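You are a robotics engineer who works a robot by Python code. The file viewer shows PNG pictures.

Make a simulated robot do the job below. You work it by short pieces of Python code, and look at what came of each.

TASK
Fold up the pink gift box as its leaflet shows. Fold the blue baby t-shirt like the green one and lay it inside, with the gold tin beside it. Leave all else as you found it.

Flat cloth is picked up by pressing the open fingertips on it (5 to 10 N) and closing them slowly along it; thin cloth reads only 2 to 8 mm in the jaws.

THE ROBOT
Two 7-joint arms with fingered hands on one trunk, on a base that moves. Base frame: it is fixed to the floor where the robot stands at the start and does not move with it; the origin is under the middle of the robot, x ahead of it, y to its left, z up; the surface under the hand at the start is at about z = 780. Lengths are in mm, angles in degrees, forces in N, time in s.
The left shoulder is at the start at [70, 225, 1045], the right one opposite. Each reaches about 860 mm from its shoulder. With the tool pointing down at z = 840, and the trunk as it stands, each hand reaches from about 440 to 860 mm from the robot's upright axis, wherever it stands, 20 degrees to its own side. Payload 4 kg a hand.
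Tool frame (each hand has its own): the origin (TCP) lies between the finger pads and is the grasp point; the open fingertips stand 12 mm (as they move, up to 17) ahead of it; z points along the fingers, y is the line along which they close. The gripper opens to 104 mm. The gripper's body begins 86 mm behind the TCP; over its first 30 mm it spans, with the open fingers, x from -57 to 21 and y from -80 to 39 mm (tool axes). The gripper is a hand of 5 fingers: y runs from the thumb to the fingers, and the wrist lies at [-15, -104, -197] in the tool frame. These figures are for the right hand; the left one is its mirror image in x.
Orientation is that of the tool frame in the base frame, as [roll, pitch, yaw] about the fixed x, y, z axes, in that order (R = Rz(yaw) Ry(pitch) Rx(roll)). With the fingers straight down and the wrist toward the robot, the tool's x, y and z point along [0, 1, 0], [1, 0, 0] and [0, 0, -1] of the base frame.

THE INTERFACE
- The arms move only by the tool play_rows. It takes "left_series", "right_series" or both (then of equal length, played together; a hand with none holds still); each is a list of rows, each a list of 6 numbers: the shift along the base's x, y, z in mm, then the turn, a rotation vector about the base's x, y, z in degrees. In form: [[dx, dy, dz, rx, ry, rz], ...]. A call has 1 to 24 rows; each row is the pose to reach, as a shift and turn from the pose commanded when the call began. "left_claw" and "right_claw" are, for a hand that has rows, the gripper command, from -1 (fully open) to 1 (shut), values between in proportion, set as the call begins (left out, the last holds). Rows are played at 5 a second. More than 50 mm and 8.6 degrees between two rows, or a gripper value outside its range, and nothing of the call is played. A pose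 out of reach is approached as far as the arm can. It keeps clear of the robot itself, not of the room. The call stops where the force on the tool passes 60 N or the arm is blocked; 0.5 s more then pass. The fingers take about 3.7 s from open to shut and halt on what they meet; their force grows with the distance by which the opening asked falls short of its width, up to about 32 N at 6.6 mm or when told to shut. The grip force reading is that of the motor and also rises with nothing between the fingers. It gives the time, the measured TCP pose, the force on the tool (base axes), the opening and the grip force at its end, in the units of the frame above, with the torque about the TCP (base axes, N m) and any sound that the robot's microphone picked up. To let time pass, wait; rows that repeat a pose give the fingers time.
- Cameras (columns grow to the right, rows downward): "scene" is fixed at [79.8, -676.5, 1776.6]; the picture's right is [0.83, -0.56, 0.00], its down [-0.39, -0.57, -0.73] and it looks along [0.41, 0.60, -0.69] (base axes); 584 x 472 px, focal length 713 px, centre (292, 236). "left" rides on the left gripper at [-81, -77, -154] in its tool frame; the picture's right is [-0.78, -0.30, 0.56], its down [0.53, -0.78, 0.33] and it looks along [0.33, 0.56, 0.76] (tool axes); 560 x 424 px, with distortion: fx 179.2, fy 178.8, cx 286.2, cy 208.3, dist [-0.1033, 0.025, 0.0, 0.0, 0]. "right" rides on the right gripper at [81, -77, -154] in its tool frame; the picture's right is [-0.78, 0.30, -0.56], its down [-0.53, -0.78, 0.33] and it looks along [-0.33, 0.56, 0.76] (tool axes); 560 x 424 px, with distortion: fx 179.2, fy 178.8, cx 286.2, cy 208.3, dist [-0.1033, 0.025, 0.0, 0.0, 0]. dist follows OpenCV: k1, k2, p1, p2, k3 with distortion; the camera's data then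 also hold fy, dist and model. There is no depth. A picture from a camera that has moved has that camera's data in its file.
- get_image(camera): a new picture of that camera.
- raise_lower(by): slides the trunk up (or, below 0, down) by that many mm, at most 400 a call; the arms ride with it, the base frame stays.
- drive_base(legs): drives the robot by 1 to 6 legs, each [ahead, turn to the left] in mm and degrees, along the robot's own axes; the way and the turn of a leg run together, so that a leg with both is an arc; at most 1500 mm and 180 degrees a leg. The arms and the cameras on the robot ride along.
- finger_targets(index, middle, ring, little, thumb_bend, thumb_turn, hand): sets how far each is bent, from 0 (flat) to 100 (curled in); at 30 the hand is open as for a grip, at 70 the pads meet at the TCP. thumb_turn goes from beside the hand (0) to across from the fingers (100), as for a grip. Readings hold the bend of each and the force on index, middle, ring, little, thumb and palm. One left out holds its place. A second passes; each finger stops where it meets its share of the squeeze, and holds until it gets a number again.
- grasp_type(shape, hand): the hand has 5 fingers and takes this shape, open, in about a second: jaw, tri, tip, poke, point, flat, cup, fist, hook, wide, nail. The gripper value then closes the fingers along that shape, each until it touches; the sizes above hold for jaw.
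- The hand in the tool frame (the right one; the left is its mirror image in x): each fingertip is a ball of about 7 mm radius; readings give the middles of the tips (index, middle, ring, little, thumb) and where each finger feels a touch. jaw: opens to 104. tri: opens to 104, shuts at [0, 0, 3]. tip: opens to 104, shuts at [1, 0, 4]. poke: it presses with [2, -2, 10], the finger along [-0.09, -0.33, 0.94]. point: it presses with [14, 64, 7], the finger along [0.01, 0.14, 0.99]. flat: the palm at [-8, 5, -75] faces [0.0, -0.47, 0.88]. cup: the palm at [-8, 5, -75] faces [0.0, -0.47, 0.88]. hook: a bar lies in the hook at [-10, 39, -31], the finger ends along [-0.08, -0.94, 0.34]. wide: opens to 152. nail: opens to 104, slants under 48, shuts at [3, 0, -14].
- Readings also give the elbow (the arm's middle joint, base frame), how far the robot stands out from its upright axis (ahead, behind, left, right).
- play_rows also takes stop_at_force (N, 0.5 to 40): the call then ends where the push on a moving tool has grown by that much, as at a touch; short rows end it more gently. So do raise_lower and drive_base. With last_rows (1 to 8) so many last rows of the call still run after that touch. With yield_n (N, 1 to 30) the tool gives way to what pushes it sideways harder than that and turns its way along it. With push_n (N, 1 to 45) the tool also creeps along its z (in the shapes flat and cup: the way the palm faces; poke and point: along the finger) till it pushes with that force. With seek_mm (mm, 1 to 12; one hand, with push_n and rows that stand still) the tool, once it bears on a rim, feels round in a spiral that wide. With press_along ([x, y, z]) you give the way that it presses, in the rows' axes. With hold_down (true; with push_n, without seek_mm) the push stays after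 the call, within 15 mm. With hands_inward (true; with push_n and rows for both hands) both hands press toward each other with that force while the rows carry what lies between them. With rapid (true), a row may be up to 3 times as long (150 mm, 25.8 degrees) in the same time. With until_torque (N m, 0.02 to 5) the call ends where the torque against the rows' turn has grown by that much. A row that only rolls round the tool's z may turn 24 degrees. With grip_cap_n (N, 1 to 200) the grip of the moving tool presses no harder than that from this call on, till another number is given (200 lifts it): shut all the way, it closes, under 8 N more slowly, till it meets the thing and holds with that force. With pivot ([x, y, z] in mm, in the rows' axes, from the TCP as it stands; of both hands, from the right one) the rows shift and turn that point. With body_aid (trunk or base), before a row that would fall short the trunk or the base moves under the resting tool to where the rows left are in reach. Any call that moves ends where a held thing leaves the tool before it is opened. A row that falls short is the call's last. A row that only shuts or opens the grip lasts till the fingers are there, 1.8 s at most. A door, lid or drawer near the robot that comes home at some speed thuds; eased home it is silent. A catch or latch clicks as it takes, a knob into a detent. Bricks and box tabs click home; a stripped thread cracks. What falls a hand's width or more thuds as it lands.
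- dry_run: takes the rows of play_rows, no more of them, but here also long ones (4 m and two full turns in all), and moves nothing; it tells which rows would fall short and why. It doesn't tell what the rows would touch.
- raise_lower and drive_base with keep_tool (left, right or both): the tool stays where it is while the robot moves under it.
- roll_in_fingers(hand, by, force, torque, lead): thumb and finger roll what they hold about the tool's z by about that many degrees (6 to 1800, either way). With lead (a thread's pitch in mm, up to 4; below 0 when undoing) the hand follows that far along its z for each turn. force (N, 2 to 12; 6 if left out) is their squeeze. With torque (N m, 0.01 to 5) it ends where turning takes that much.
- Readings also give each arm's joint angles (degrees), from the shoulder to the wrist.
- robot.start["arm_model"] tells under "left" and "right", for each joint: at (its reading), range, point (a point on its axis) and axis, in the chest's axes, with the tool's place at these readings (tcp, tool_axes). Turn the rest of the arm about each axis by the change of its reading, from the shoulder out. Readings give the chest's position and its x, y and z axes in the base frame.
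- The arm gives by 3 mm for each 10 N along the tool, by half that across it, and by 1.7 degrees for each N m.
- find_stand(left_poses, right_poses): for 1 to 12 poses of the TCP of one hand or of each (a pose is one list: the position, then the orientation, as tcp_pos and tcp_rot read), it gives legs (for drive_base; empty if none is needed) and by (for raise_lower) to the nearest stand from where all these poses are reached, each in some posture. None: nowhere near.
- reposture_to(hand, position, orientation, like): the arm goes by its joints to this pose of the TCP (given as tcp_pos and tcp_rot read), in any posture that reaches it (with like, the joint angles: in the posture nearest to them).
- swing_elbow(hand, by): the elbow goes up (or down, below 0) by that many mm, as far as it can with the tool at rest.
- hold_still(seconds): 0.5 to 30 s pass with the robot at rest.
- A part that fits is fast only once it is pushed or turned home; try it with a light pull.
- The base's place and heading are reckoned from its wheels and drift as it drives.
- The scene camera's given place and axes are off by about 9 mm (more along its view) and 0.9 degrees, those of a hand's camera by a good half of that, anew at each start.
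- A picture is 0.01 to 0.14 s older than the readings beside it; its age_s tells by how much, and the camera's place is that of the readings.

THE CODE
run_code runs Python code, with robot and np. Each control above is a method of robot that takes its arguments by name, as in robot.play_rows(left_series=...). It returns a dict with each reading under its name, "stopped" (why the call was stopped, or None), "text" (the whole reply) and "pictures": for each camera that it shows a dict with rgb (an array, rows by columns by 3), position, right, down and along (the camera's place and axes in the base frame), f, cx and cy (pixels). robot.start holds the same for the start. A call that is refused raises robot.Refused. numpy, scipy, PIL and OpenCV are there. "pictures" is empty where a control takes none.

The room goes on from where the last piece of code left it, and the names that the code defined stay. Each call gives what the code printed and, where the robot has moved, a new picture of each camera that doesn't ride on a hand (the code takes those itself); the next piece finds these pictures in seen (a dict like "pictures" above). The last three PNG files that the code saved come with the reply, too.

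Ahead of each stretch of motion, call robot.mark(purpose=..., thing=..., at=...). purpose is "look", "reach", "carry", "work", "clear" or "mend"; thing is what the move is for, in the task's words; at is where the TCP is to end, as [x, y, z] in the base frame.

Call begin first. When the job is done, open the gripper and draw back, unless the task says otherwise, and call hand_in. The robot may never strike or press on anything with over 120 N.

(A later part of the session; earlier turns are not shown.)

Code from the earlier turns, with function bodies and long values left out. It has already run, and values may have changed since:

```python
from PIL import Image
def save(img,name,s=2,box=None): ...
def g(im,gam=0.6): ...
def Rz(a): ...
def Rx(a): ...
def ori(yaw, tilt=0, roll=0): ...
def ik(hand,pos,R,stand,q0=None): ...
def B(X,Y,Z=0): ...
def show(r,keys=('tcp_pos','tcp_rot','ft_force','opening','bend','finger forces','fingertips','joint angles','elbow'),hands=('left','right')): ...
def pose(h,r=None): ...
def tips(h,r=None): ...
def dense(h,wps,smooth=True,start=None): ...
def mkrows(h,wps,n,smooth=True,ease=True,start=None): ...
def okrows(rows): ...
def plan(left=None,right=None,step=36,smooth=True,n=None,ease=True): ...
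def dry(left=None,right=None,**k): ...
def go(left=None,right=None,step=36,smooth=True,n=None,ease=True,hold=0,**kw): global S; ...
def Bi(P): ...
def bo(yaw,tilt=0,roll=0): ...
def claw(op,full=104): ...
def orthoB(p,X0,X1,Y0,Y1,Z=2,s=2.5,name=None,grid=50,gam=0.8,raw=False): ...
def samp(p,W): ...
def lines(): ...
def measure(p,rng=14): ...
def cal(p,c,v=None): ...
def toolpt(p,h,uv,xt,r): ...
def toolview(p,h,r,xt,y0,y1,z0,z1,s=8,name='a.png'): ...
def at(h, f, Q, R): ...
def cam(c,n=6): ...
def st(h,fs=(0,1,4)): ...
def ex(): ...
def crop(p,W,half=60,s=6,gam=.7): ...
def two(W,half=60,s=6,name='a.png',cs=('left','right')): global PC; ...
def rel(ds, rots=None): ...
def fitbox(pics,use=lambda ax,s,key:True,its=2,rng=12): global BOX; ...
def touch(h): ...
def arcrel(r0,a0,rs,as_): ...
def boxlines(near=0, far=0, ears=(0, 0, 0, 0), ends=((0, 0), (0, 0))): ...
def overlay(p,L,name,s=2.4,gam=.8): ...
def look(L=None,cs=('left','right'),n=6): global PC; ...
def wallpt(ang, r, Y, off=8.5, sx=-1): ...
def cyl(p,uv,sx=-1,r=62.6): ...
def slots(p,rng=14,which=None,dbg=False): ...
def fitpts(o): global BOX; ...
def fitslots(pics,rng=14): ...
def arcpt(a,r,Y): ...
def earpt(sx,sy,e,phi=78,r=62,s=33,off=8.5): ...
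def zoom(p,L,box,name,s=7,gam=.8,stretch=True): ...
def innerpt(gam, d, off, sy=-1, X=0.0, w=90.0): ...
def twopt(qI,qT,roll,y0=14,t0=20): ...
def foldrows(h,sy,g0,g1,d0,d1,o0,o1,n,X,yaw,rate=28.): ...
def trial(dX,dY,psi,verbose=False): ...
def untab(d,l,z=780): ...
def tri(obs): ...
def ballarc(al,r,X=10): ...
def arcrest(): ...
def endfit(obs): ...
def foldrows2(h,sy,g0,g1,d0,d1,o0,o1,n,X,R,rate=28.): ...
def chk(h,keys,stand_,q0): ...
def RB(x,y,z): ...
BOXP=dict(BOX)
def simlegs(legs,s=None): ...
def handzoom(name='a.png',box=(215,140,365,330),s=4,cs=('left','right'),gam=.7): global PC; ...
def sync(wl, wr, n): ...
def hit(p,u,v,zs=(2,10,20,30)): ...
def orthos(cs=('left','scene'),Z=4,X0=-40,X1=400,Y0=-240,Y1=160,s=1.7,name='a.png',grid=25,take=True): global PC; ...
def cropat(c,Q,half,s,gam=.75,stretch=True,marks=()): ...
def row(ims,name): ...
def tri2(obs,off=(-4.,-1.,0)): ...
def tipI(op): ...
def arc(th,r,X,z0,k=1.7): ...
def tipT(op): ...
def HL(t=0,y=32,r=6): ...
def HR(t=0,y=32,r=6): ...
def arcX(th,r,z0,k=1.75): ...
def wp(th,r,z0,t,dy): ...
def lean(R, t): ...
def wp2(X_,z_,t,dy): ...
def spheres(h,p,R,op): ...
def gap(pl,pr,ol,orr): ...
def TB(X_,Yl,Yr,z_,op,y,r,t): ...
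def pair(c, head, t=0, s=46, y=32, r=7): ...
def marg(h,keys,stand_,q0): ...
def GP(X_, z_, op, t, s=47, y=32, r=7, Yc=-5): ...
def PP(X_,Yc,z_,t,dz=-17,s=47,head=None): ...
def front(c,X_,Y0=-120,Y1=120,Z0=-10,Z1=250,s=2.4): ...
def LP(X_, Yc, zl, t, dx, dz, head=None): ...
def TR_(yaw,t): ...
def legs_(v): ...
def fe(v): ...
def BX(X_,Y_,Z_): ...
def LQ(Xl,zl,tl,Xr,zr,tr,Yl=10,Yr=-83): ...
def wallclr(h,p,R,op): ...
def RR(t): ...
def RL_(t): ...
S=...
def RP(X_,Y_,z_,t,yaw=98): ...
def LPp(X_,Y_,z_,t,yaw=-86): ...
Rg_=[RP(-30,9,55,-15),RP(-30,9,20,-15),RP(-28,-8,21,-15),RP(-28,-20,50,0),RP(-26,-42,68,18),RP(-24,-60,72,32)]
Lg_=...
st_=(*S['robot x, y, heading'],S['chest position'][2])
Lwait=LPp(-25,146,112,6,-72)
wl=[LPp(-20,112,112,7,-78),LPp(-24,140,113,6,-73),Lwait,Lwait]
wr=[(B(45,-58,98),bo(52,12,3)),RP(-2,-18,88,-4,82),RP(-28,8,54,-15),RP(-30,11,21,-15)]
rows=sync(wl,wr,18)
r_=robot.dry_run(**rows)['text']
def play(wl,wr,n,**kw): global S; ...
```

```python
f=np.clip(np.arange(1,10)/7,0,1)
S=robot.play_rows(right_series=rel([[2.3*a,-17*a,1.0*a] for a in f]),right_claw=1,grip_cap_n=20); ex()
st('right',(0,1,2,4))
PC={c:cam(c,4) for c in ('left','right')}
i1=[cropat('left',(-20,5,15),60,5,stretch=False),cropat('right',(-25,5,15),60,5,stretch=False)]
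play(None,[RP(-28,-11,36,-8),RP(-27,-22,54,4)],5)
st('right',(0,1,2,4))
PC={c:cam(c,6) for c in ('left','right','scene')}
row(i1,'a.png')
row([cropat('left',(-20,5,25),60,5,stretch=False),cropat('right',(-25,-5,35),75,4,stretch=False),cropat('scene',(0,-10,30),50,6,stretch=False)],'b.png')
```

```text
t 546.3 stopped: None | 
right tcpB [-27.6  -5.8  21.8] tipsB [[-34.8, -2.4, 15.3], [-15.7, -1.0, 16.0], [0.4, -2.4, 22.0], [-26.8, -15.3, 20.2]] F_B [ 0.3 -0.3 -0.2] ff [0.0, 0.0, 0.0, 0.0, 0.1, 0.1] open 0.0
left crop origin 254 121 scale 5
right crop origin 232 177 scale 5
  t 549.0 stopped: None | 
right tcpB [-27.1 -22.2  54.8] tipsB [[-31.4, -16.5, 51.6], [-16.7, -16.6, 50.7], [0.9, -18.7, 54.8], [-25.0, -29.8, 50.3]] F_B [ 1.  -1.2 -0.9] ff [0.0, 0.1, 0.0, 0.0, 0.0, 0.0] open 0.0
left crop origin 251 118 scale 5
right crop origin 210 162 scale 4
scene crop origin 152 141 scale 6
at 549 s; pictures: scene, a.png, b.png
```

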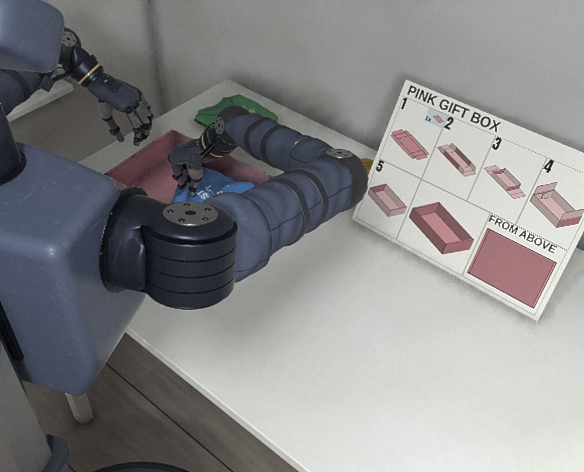

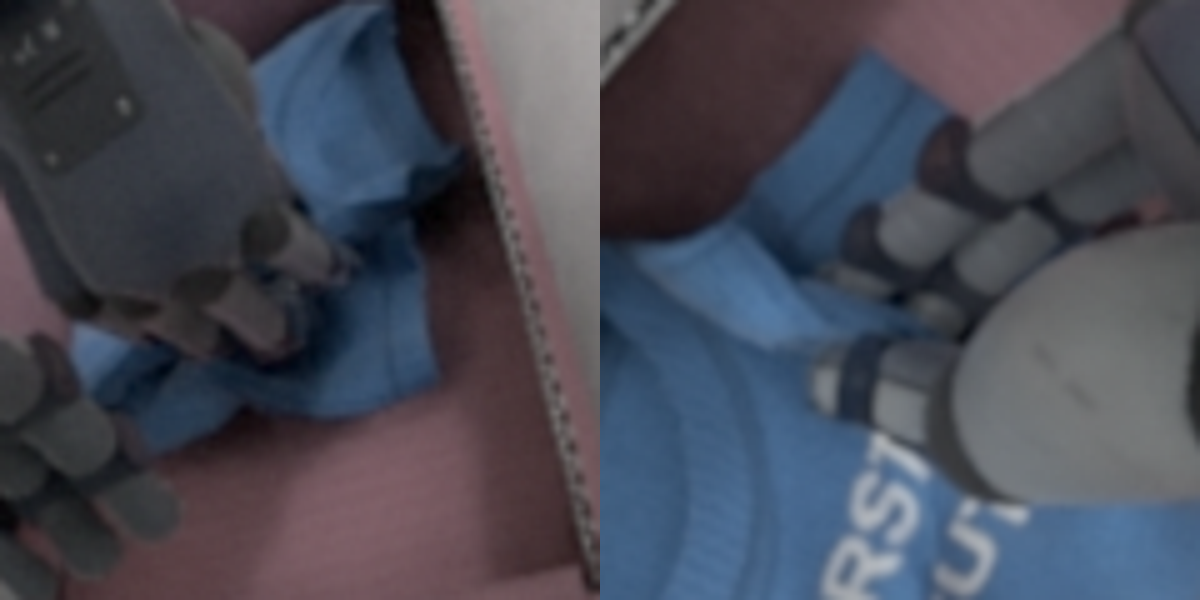

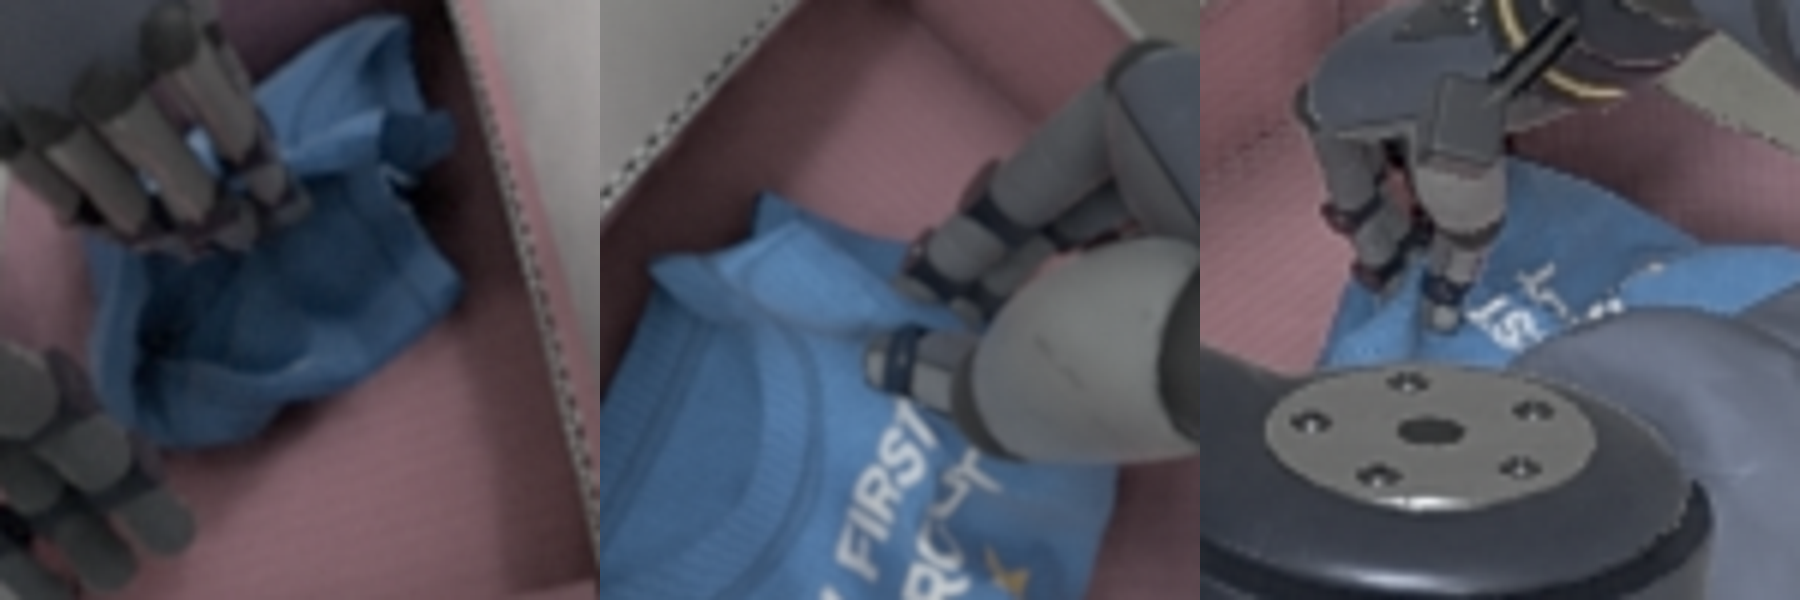

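```python
play([LPp(-28,122,100,6,-76),LPp(-30,96,88,6,-80)],[RP(-26,-40,66,18),RP(-25,-56,70,32)],7)
st('right',(0,1,2,4));st('left')
PC={c:cam(c,8) for c in ('left','right','scene')}
row([cropat('left',(-20,15,15),75,5,stretch=True),cropat('right',(-25,-15,35),75,4,stretch=False)],'a.png')
ims=[orthoB(PC[c],-110,110,-120,130,Z=Z_,s=3.2,grid=25,gam=.55) for Z_ in (6,) for c in ('left','scene')]
row(ims,'b.png')
for c in PC: print(c,Bi(PC[c]['position']).round())
```

```text
t 551.3 stopped: None | 
right tcpB [-25.2 -56.   69.3] tipsB [[-28.6, -48.8, 69.9], [-15.1, -48.9, 67.5], [2.8, -52.4, 68.9], [-23.5, -60.6, 61.6]] F_B [-1.8 -0.6 -1.5] ff [0.1, 0.0, 0.0, 0.0, 0.1, 0.1] open 0.0
left tcpB [-29.6  96.   88. ] tipsB [[-31.9, 74.9, 86.4], [-15.5, 78.0, 86.2], [-33.4, 116.6, 83.1]] F_B [-1.4  2.4 -0.3] ff [0.0, 0.0, 0.1, 0.1, 0.1, 0.0] open 25.5
left crop origin 226 134 scale 5
right crop origin 198 167 scale 4
left [-127.  171.  227.]
right [ -85. -206.  156.]
scene [-783. -890.  992.]
at 552 s; pictures: scene, a.png, b.png
```

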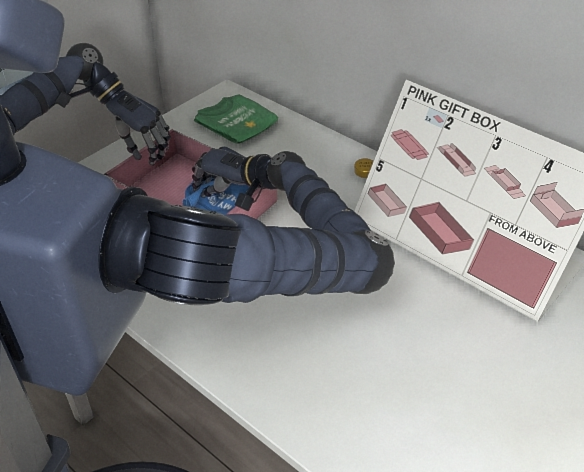

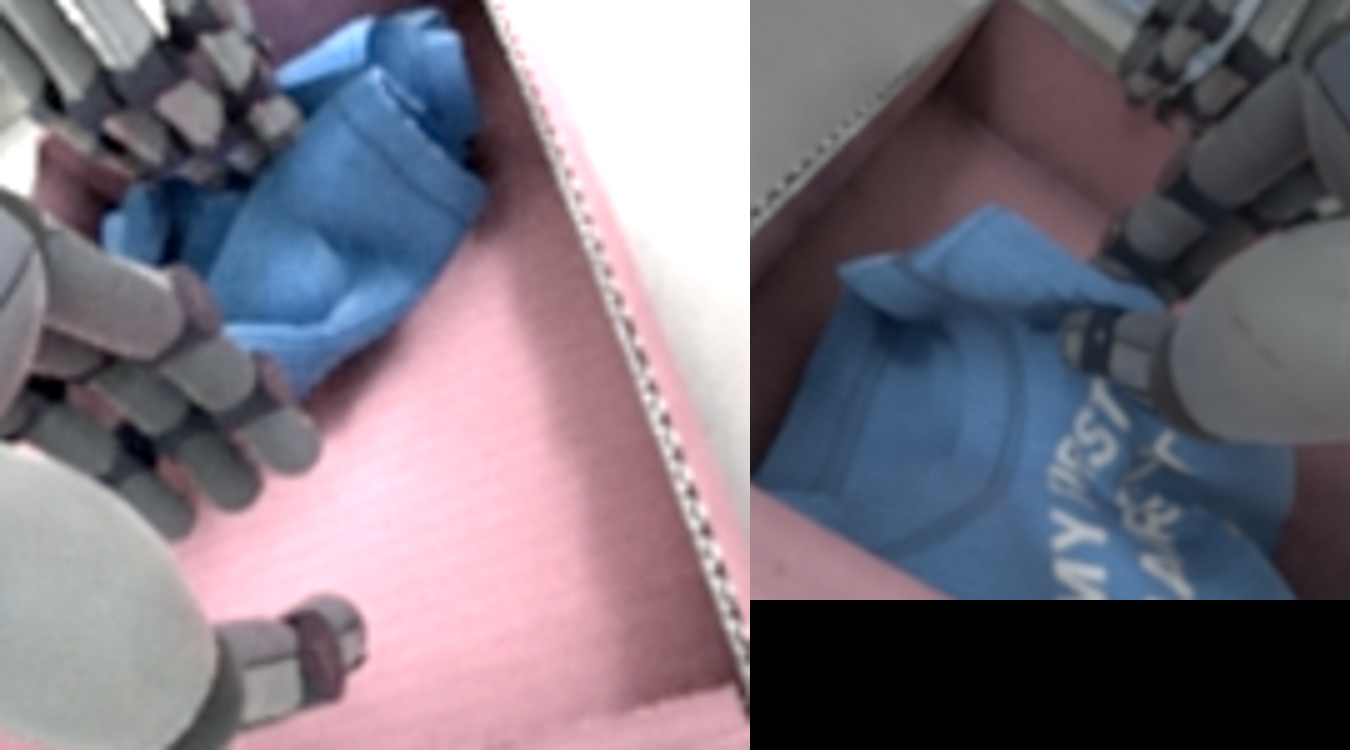

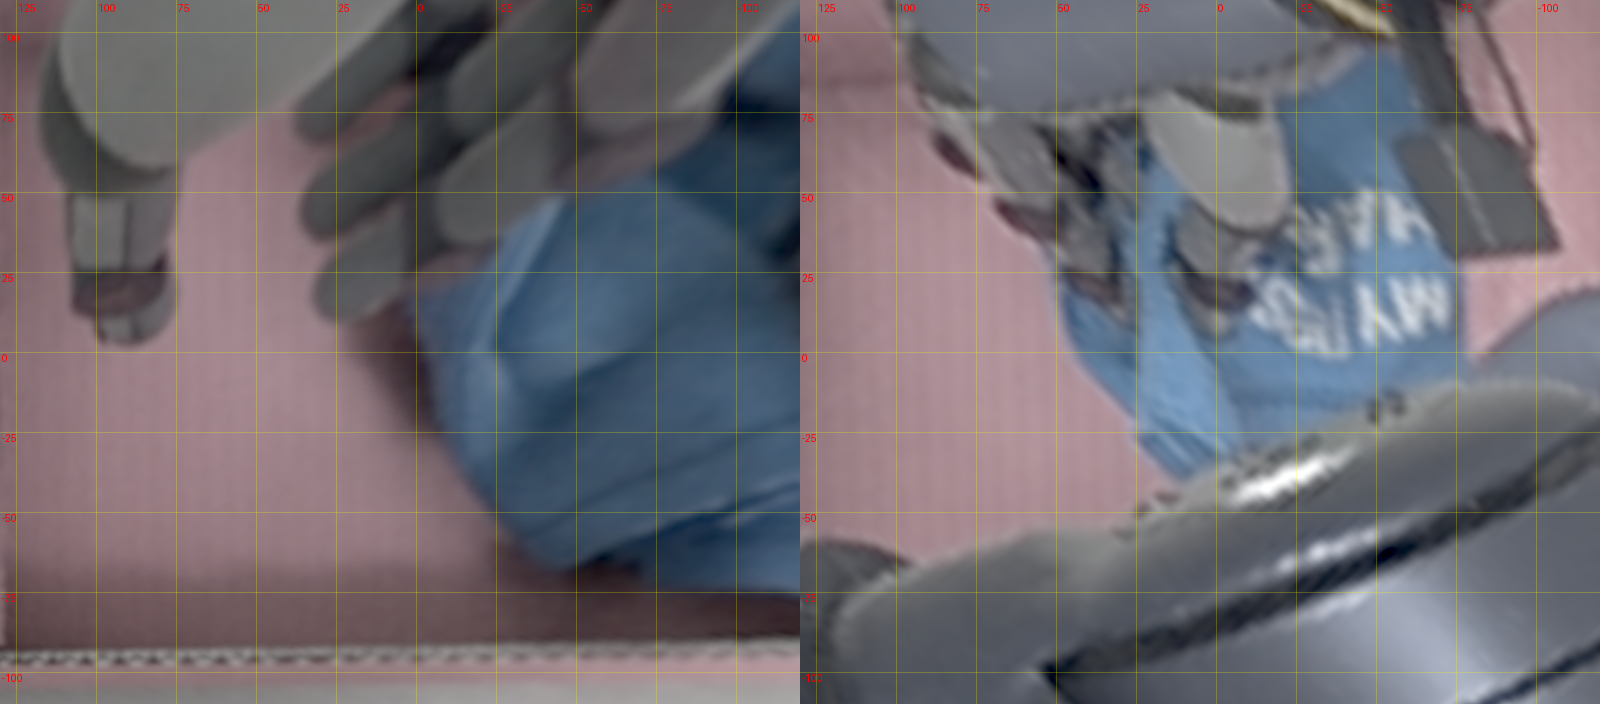

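```python
cN=BOXP['c']+Rz(BOXP['h'])@np.array([7,-19,0.]); dH=-1.7
def camS(n=10):
    p=dict(cam('scene',n)); Rr=Rz(dH)
    p['position']=cN+Rr@(np.array(p['position'])-BOXP['c'])
    for k in ('right','down','along'): p[k]=Rr@np.array(p[k])
    return p
PC={'left':cam('left',10),'right':cam('right',6),'scene':camS(12)}
ims=[orthoB(PC[c],-110,110,-100,150,Z=Z_,s=3.0,grid=25,gam=.55) for Z_ in (6,22) for c in ('left','scene')]
o=Image.new('RGB',(ims[0].width*2,ims[0].height*2))
for k,i in enumerate(ims): o.paste(i,((k%2)*i.width,(k//2)*i.height))
o.save('a.png')
L=boxlines(90,90,(90,)*4,((90,180),(90,180)))
zoom(PC['scene'],L,(90,110,290,230),'b.png',s=6,stretch=False)
```

```text
at 552 s; pictures: a.png, b.png
```

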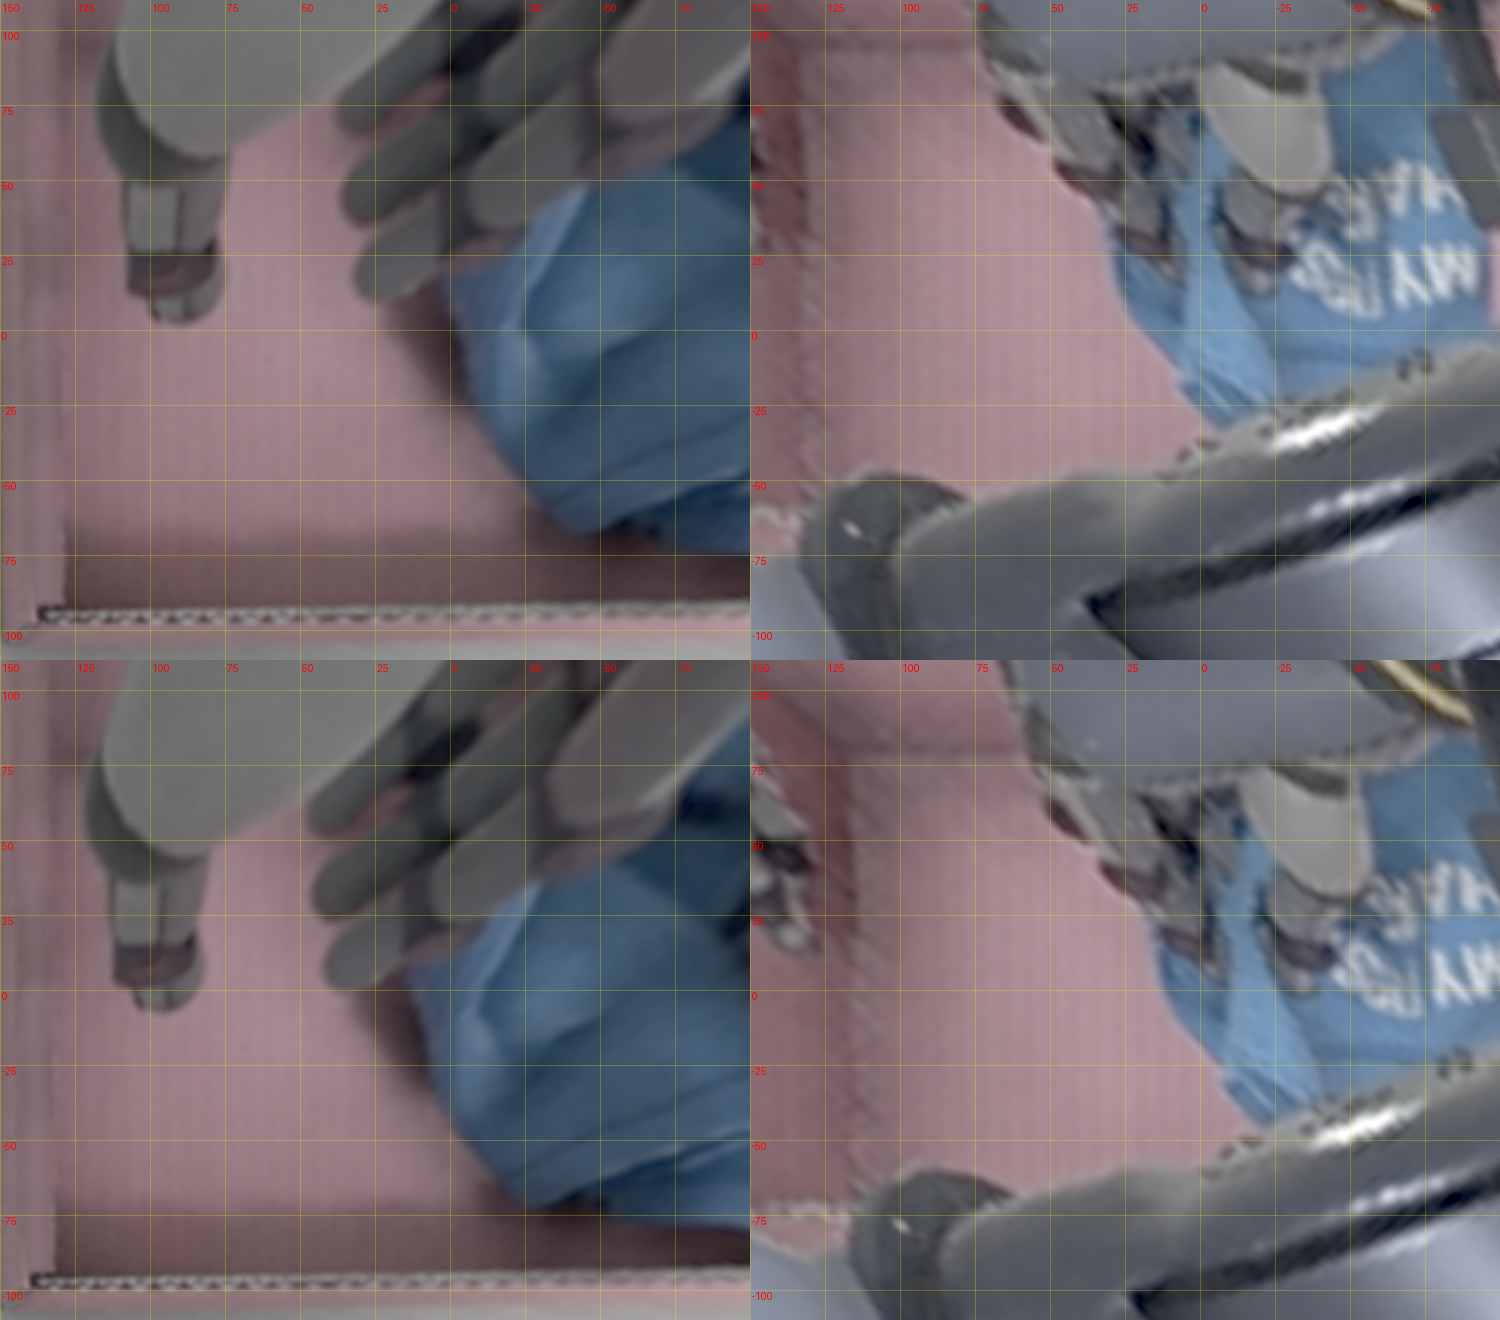

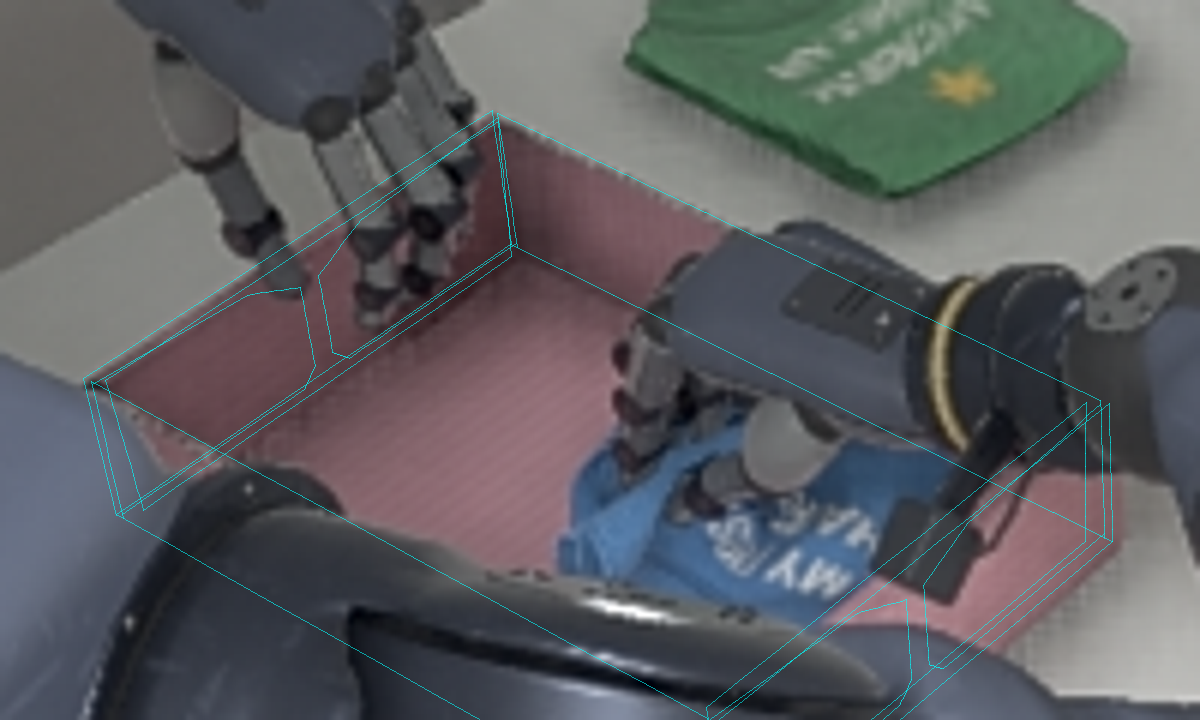

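```python
ims=[orthoB(PC[c],-130,130,-175,175,Z=63,s=2.5,grid=25,gam=.6) for c in ('left','scene')]
row(ims,'a.png')
for t in (15,22,28):
    l_=LPp(-20,3,20,t,-84); print(t,gap(l_,pose('right'),28,0),wallclr('left',*l_,28),Bi(spheres('left',*l_,28)[0][[2,6]]).round().tolist())
```

```text
15 (3, (np.int64(4), np.int64(2))) [65, 52, 105, 58] [[-24.0, -19.0, 23.0], [-22.0, 23.0, 12.0]]
22 (10, (np.int64(4), np.int64(2))) [66, 51, 110, 50] [[-24.0, -19.0, 25.0], [-22.0, 22.0, 9.0]]
28 (16, (np.int64(3), np.int64(2))) [67, 38, 114, 35] [[-24.0, -18.0, 27.0], [-22.0, 20.0, 7.0]]
at 552 s; pictures: a.png
```

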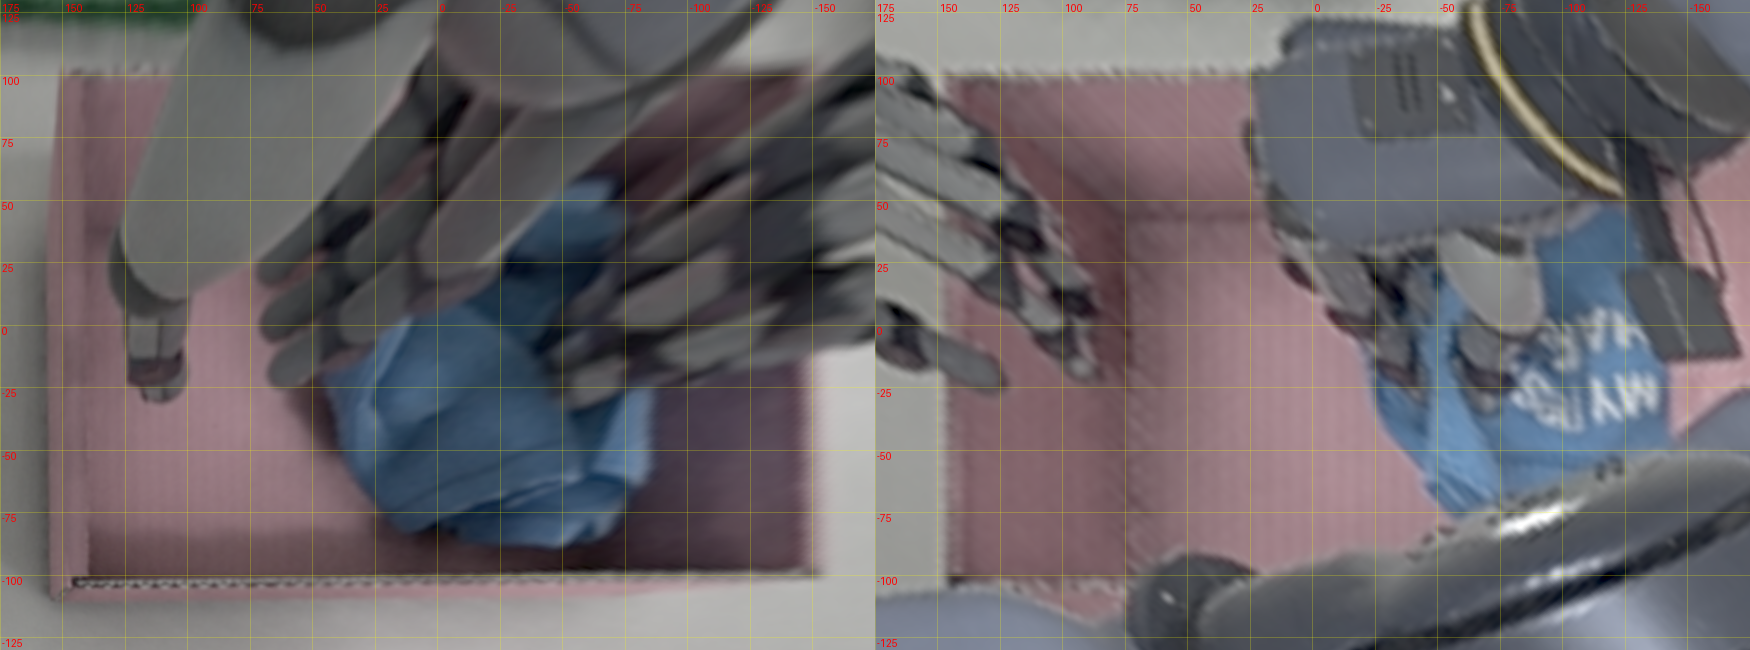

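```python
wl=[LPp(-24,58,70,18,-82),LPp(-21,24,42,25,-84),LPp(-20,5,22,25,-84)]
print([gap(l_,pose('right'),28,0)[0] for l_ in wl])
robot.mark(purpose='mend',thing='blue baby t-shirt',at=wl[-1][0].round().tolist())
play(wl,None,9,left_claw=claw(28)); st('left',(0,1,2,4))
PC={'left':cam('left',6),'right':cam('right',4),'scene':camS(6)}
row([cropat('left',(-25,0,22),60,6,stretch=True),cropat('scene',(-15,0,30),40,9,stretch=False)],'a.png')
```

```text
[57, 30, 15]
  t 553.9 stopped: None | 
left tcpB [-20.4   5.7  23.2] tipsB [[-24.4, -15.8, 28.2], [-6.8, -13.7, 28.0], [10.1, -11.1, 31.1], [-22.2, 23.8, 11.9]] F_B [-1.9  1.3  2.9] ff [0.1, 0.0, 0.0, 0.1, 2.7, 0.0] open 27.8
left crop origin 227 176 scale 6
scene crop origin 145 151 scale 9
at 554 s; pictures: scene, a.png
```

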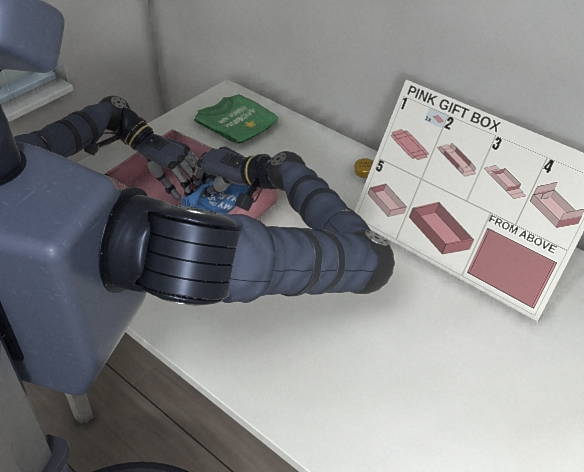

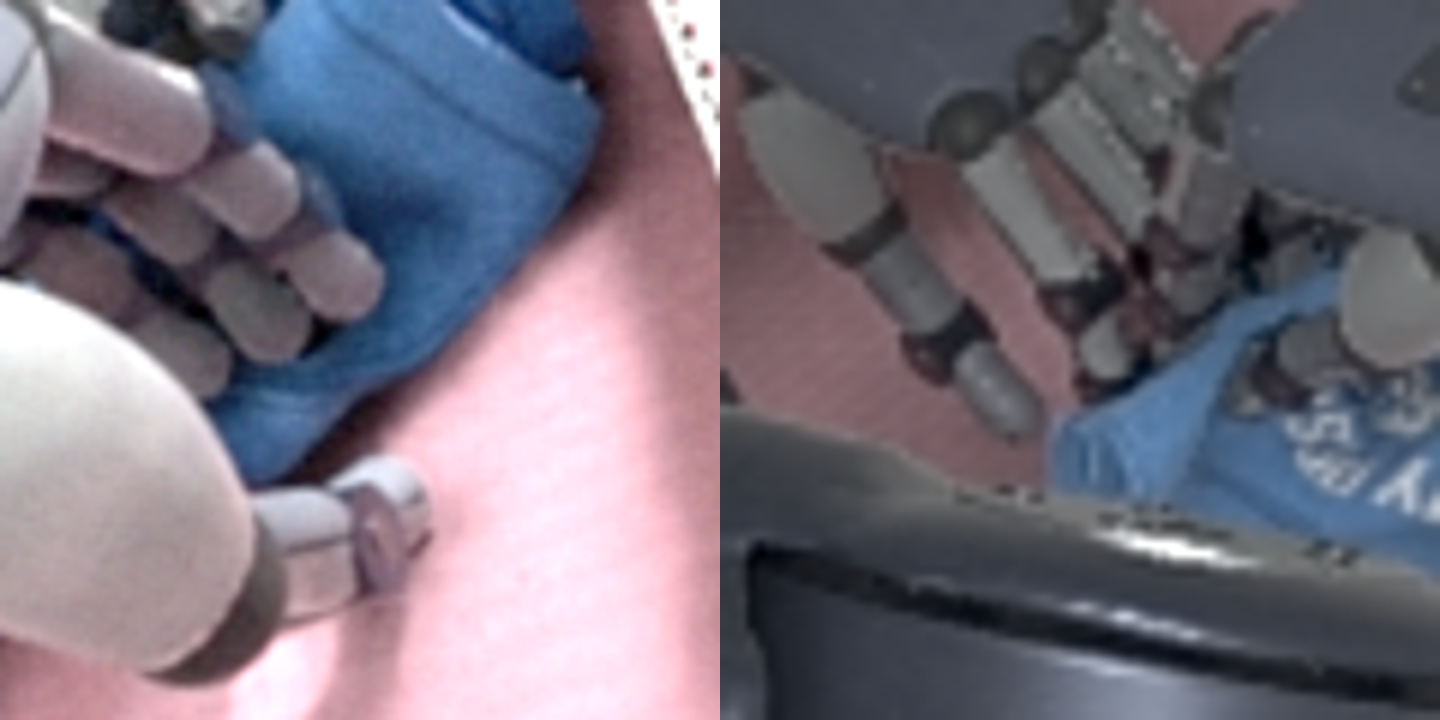

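```python
wl=[LPp(-20,1,22.5,27,-84),LPp(-20,-4,21,29,-84),LPp(-20,-8,19.5,30,-84),LPp(-20,-9,19.5,30,-84),LPp(-20,-9,19.5,30,-84)]
print([gap(l_,pose('right'),o,0)[0] for l_,o in zip(wl,(20,10,0,0,0))],wallclr('left',*wl[-1],0))
go(left=wl[:4],n=7,ease=False,hold=2,left_claw=1,grip_cap_n=20); ex(); st('left',(0,1,2,4))
PC={'left':cam('left',6)}
i1=cropat('left',(-25,-8,22),60,6,stretch=True)
play([LPp(-21,2,24,28,-84),LPp(-22,14,28,25,-84)],None,3); st('left',(0,1,4))
PC={'left':cam('left',6),'scene':camS(6)}
row([i1,cropat('left',(-25,0,26),60,6,stretch=True)],'a.png')
```

```text
[15, 15, 14, 13, 13] [67, 33, 115, 30]
  t 556.2 stopped: None | 
left tcpB [-19.8  -9.3  18. ] tipsB [[-26.6, -16.4, 15.4], [-9.4, -9.2, 13.8], [8.1, -6.1, 16.8], [-18.7, -10.0, 14.9]] F_B [-2.   0.7  0.3] ff [0.0, 0.0, 0.0, 0.0, 0.0, 0.1] open 0.0
left crop origin 224 178 scale 6
  t 557.8 stopped: None | 
left tcpB [-22.6  14.1  28.2] tipsB [[-29.5, 5.3, 26.4], [-12.9, 13.5, 26.1], [-23.2, 14.5, 24.6]] F_B [-1.4 -0.5 -0.5] ff [0.0, 0.0, 0.1, 0.0, 0.1, 0.0] open 0.0
left crop origin 227 171 scale 6
at 558 s; pictures: scene, a.png
```

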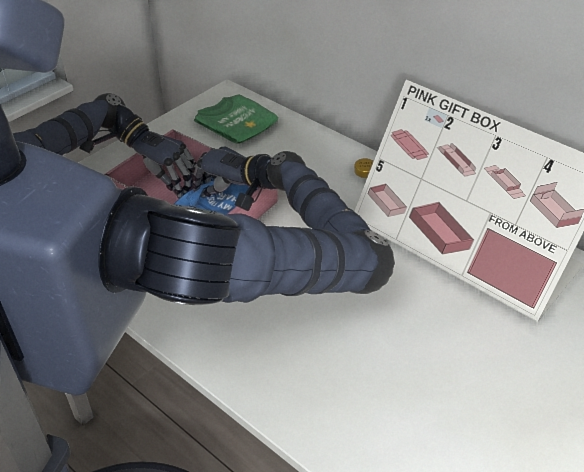

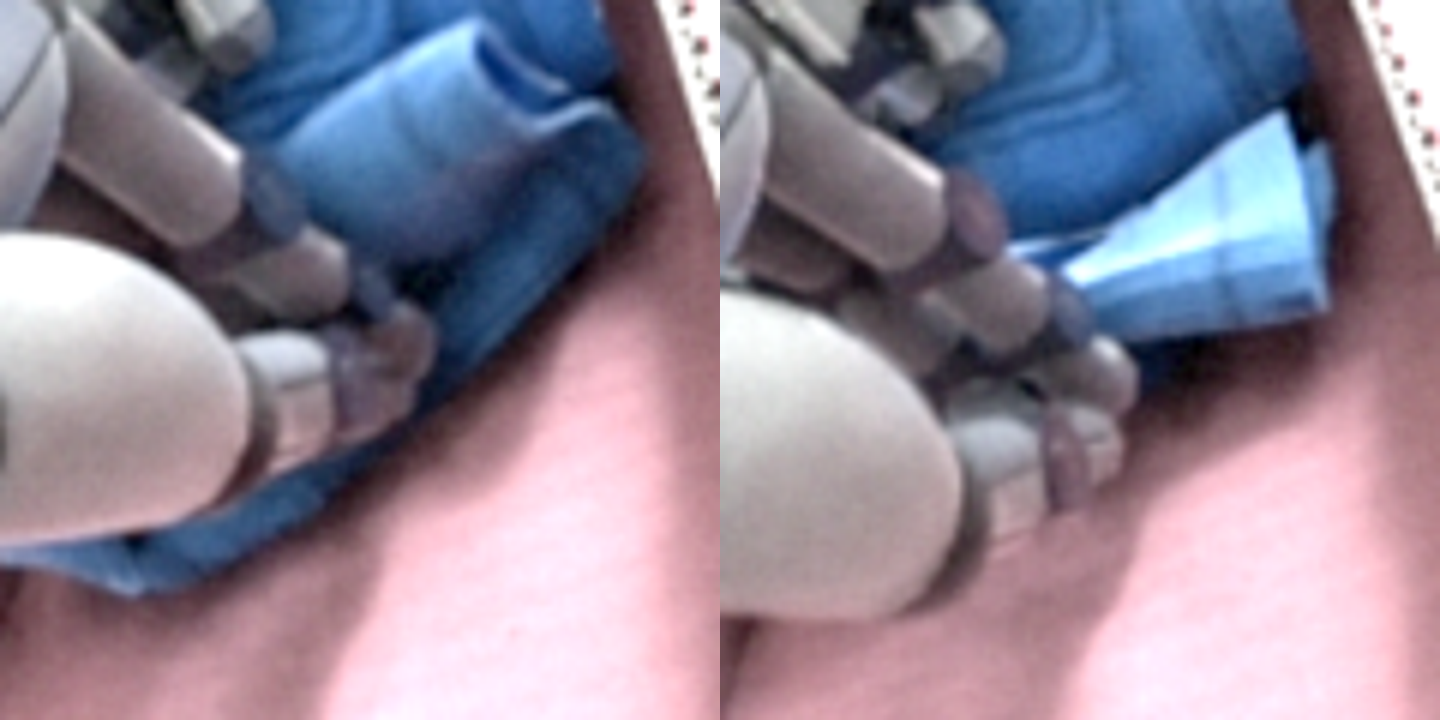

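```python
PC={'left':cam('left',10),'right':cam('right',6),'scene':camS(10)}
row([cropat('left',(-20,-10,26),90,5,stretch=False,gam=.6),cropat('scene',(-5,0,30),50,9,stretch=False,gam=.6)],'a.png')
save(g(PC['right']['rgb'],.6).astype(np.uint8),'b.png',4,box=(160,120,400,340))
st('right',(0,1,4)); print(S['left_fingertips'])
```

```text
left crop origin 194 137 scale 5
scene crop origin 139 138 scale 9
right tcpB [-25.3 -55.7  69.4] tipsB [[-28.8, -48.5, 70.0], [-15.2, -48.7, 67.6], [-23.7, -60.3, 61.7]] F_B [-0.7 -0.2 -0.8] ff [0.0, 0.0, 0.0, 0.0, 0.0, 0.0] open 0.0
[[-7.8, 6.5, 5.0], [9.5, 0.5, 2.6], [28.4, 2.4, 0.0], [43.7, 3.3, -12.9], [-0.6, -2.0, 3.0]]
at 558 s; pictures: a.png, b.png
```

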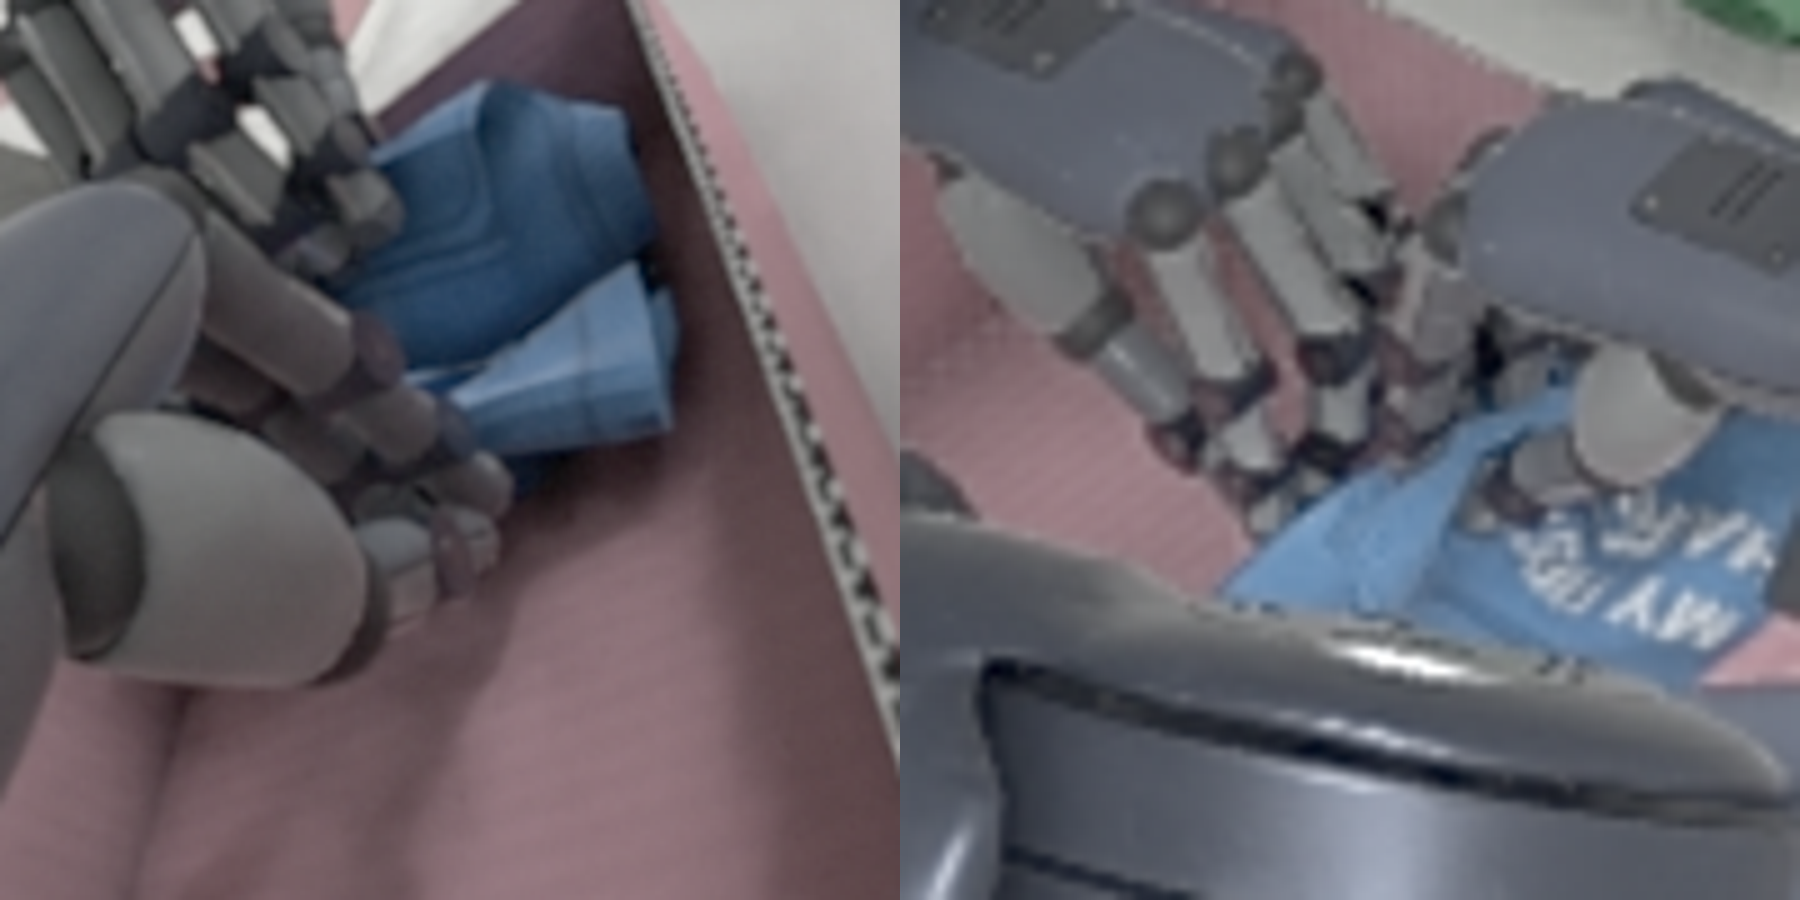

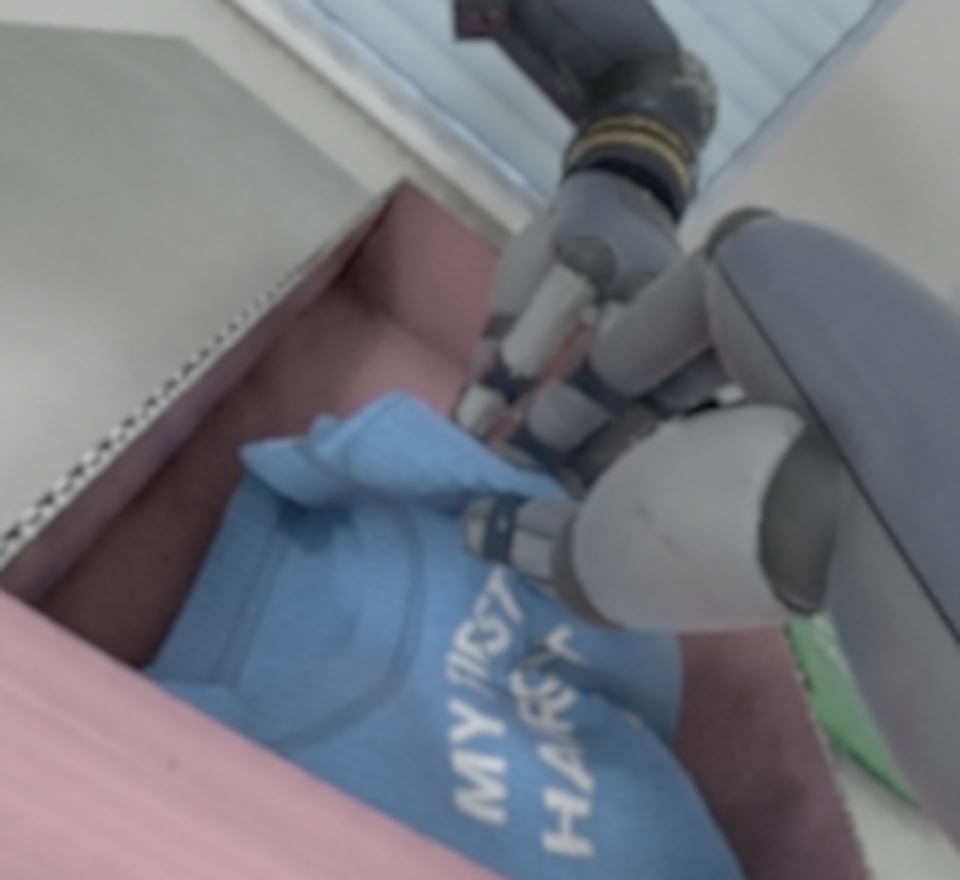

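```python
play([LPp(-23,30,34,20,-84),LPp(-24,48,42,14,-84)],None,4); st('left',(0,1,4))
PC={'left':cam('left',10),'right':cam('right',4),'scene':camS(10)}
row([cropat('left',(-20,0,26),75,6,stretch=False,gam=.6),cropat('scene',(-5,0,30),50,9,stretch=False,gam=.6)],'a.png')
```

```text
t 559.4 stopped: None | 
left tcpB [-23.9  47.9  41.7] tipsB [[-30.0, 41.5, 38.8], [-12.6, 45.7, 38.2], [-23.6, 51.1, 38.5]] F_B [-1.4 -1.1 -0.1] ff [0.0, 0.0, 0.0, 0.0, 0.0, 0.0] open 0.0
left crop origin 211 140 scale 6
scene crop origin 139 138 scale 9
at 559 s; pictures: scene, a.png
```

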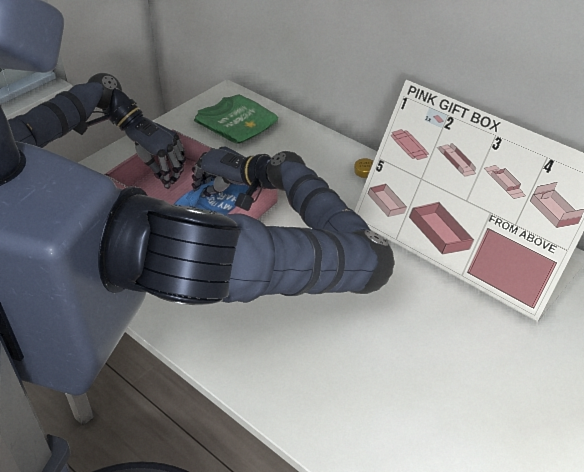

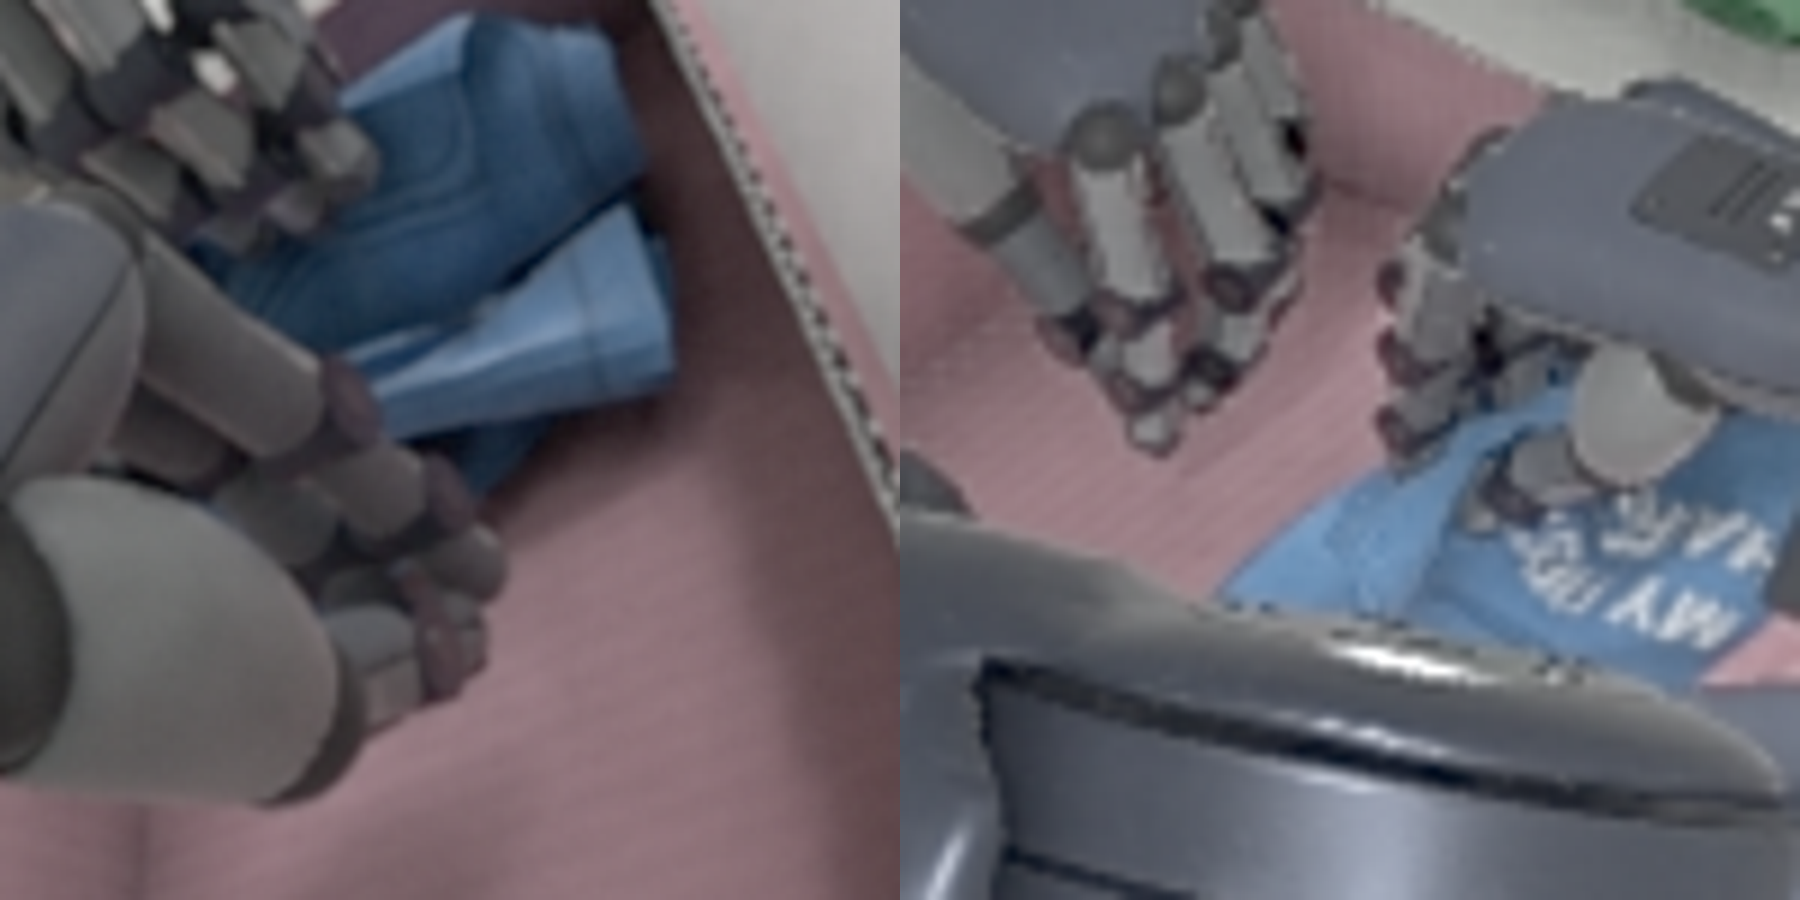

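```python
ims=[orthoB(PC[c],-110,110,-130,80,Z=Z_,s=3.4,grid=25,gam=.55) for Z_ in (8,26) for c in ('left','scene')]
o=Image.new('RGB',(ims[0].width*2,ims[0].height*2))
for k,i in enumerate(ims): o.paste(i,((k%2)*i.width,(k//2)*i.height))
o.save('a.png')
for c in PC: print(c,Bi(PC[c]['position']).round())
```

```text
left [-117.  148.  168.]
right [ -85. -206.  156.]
scene [-802. -886.  992.]
at 559 s; pictures: a.png
```

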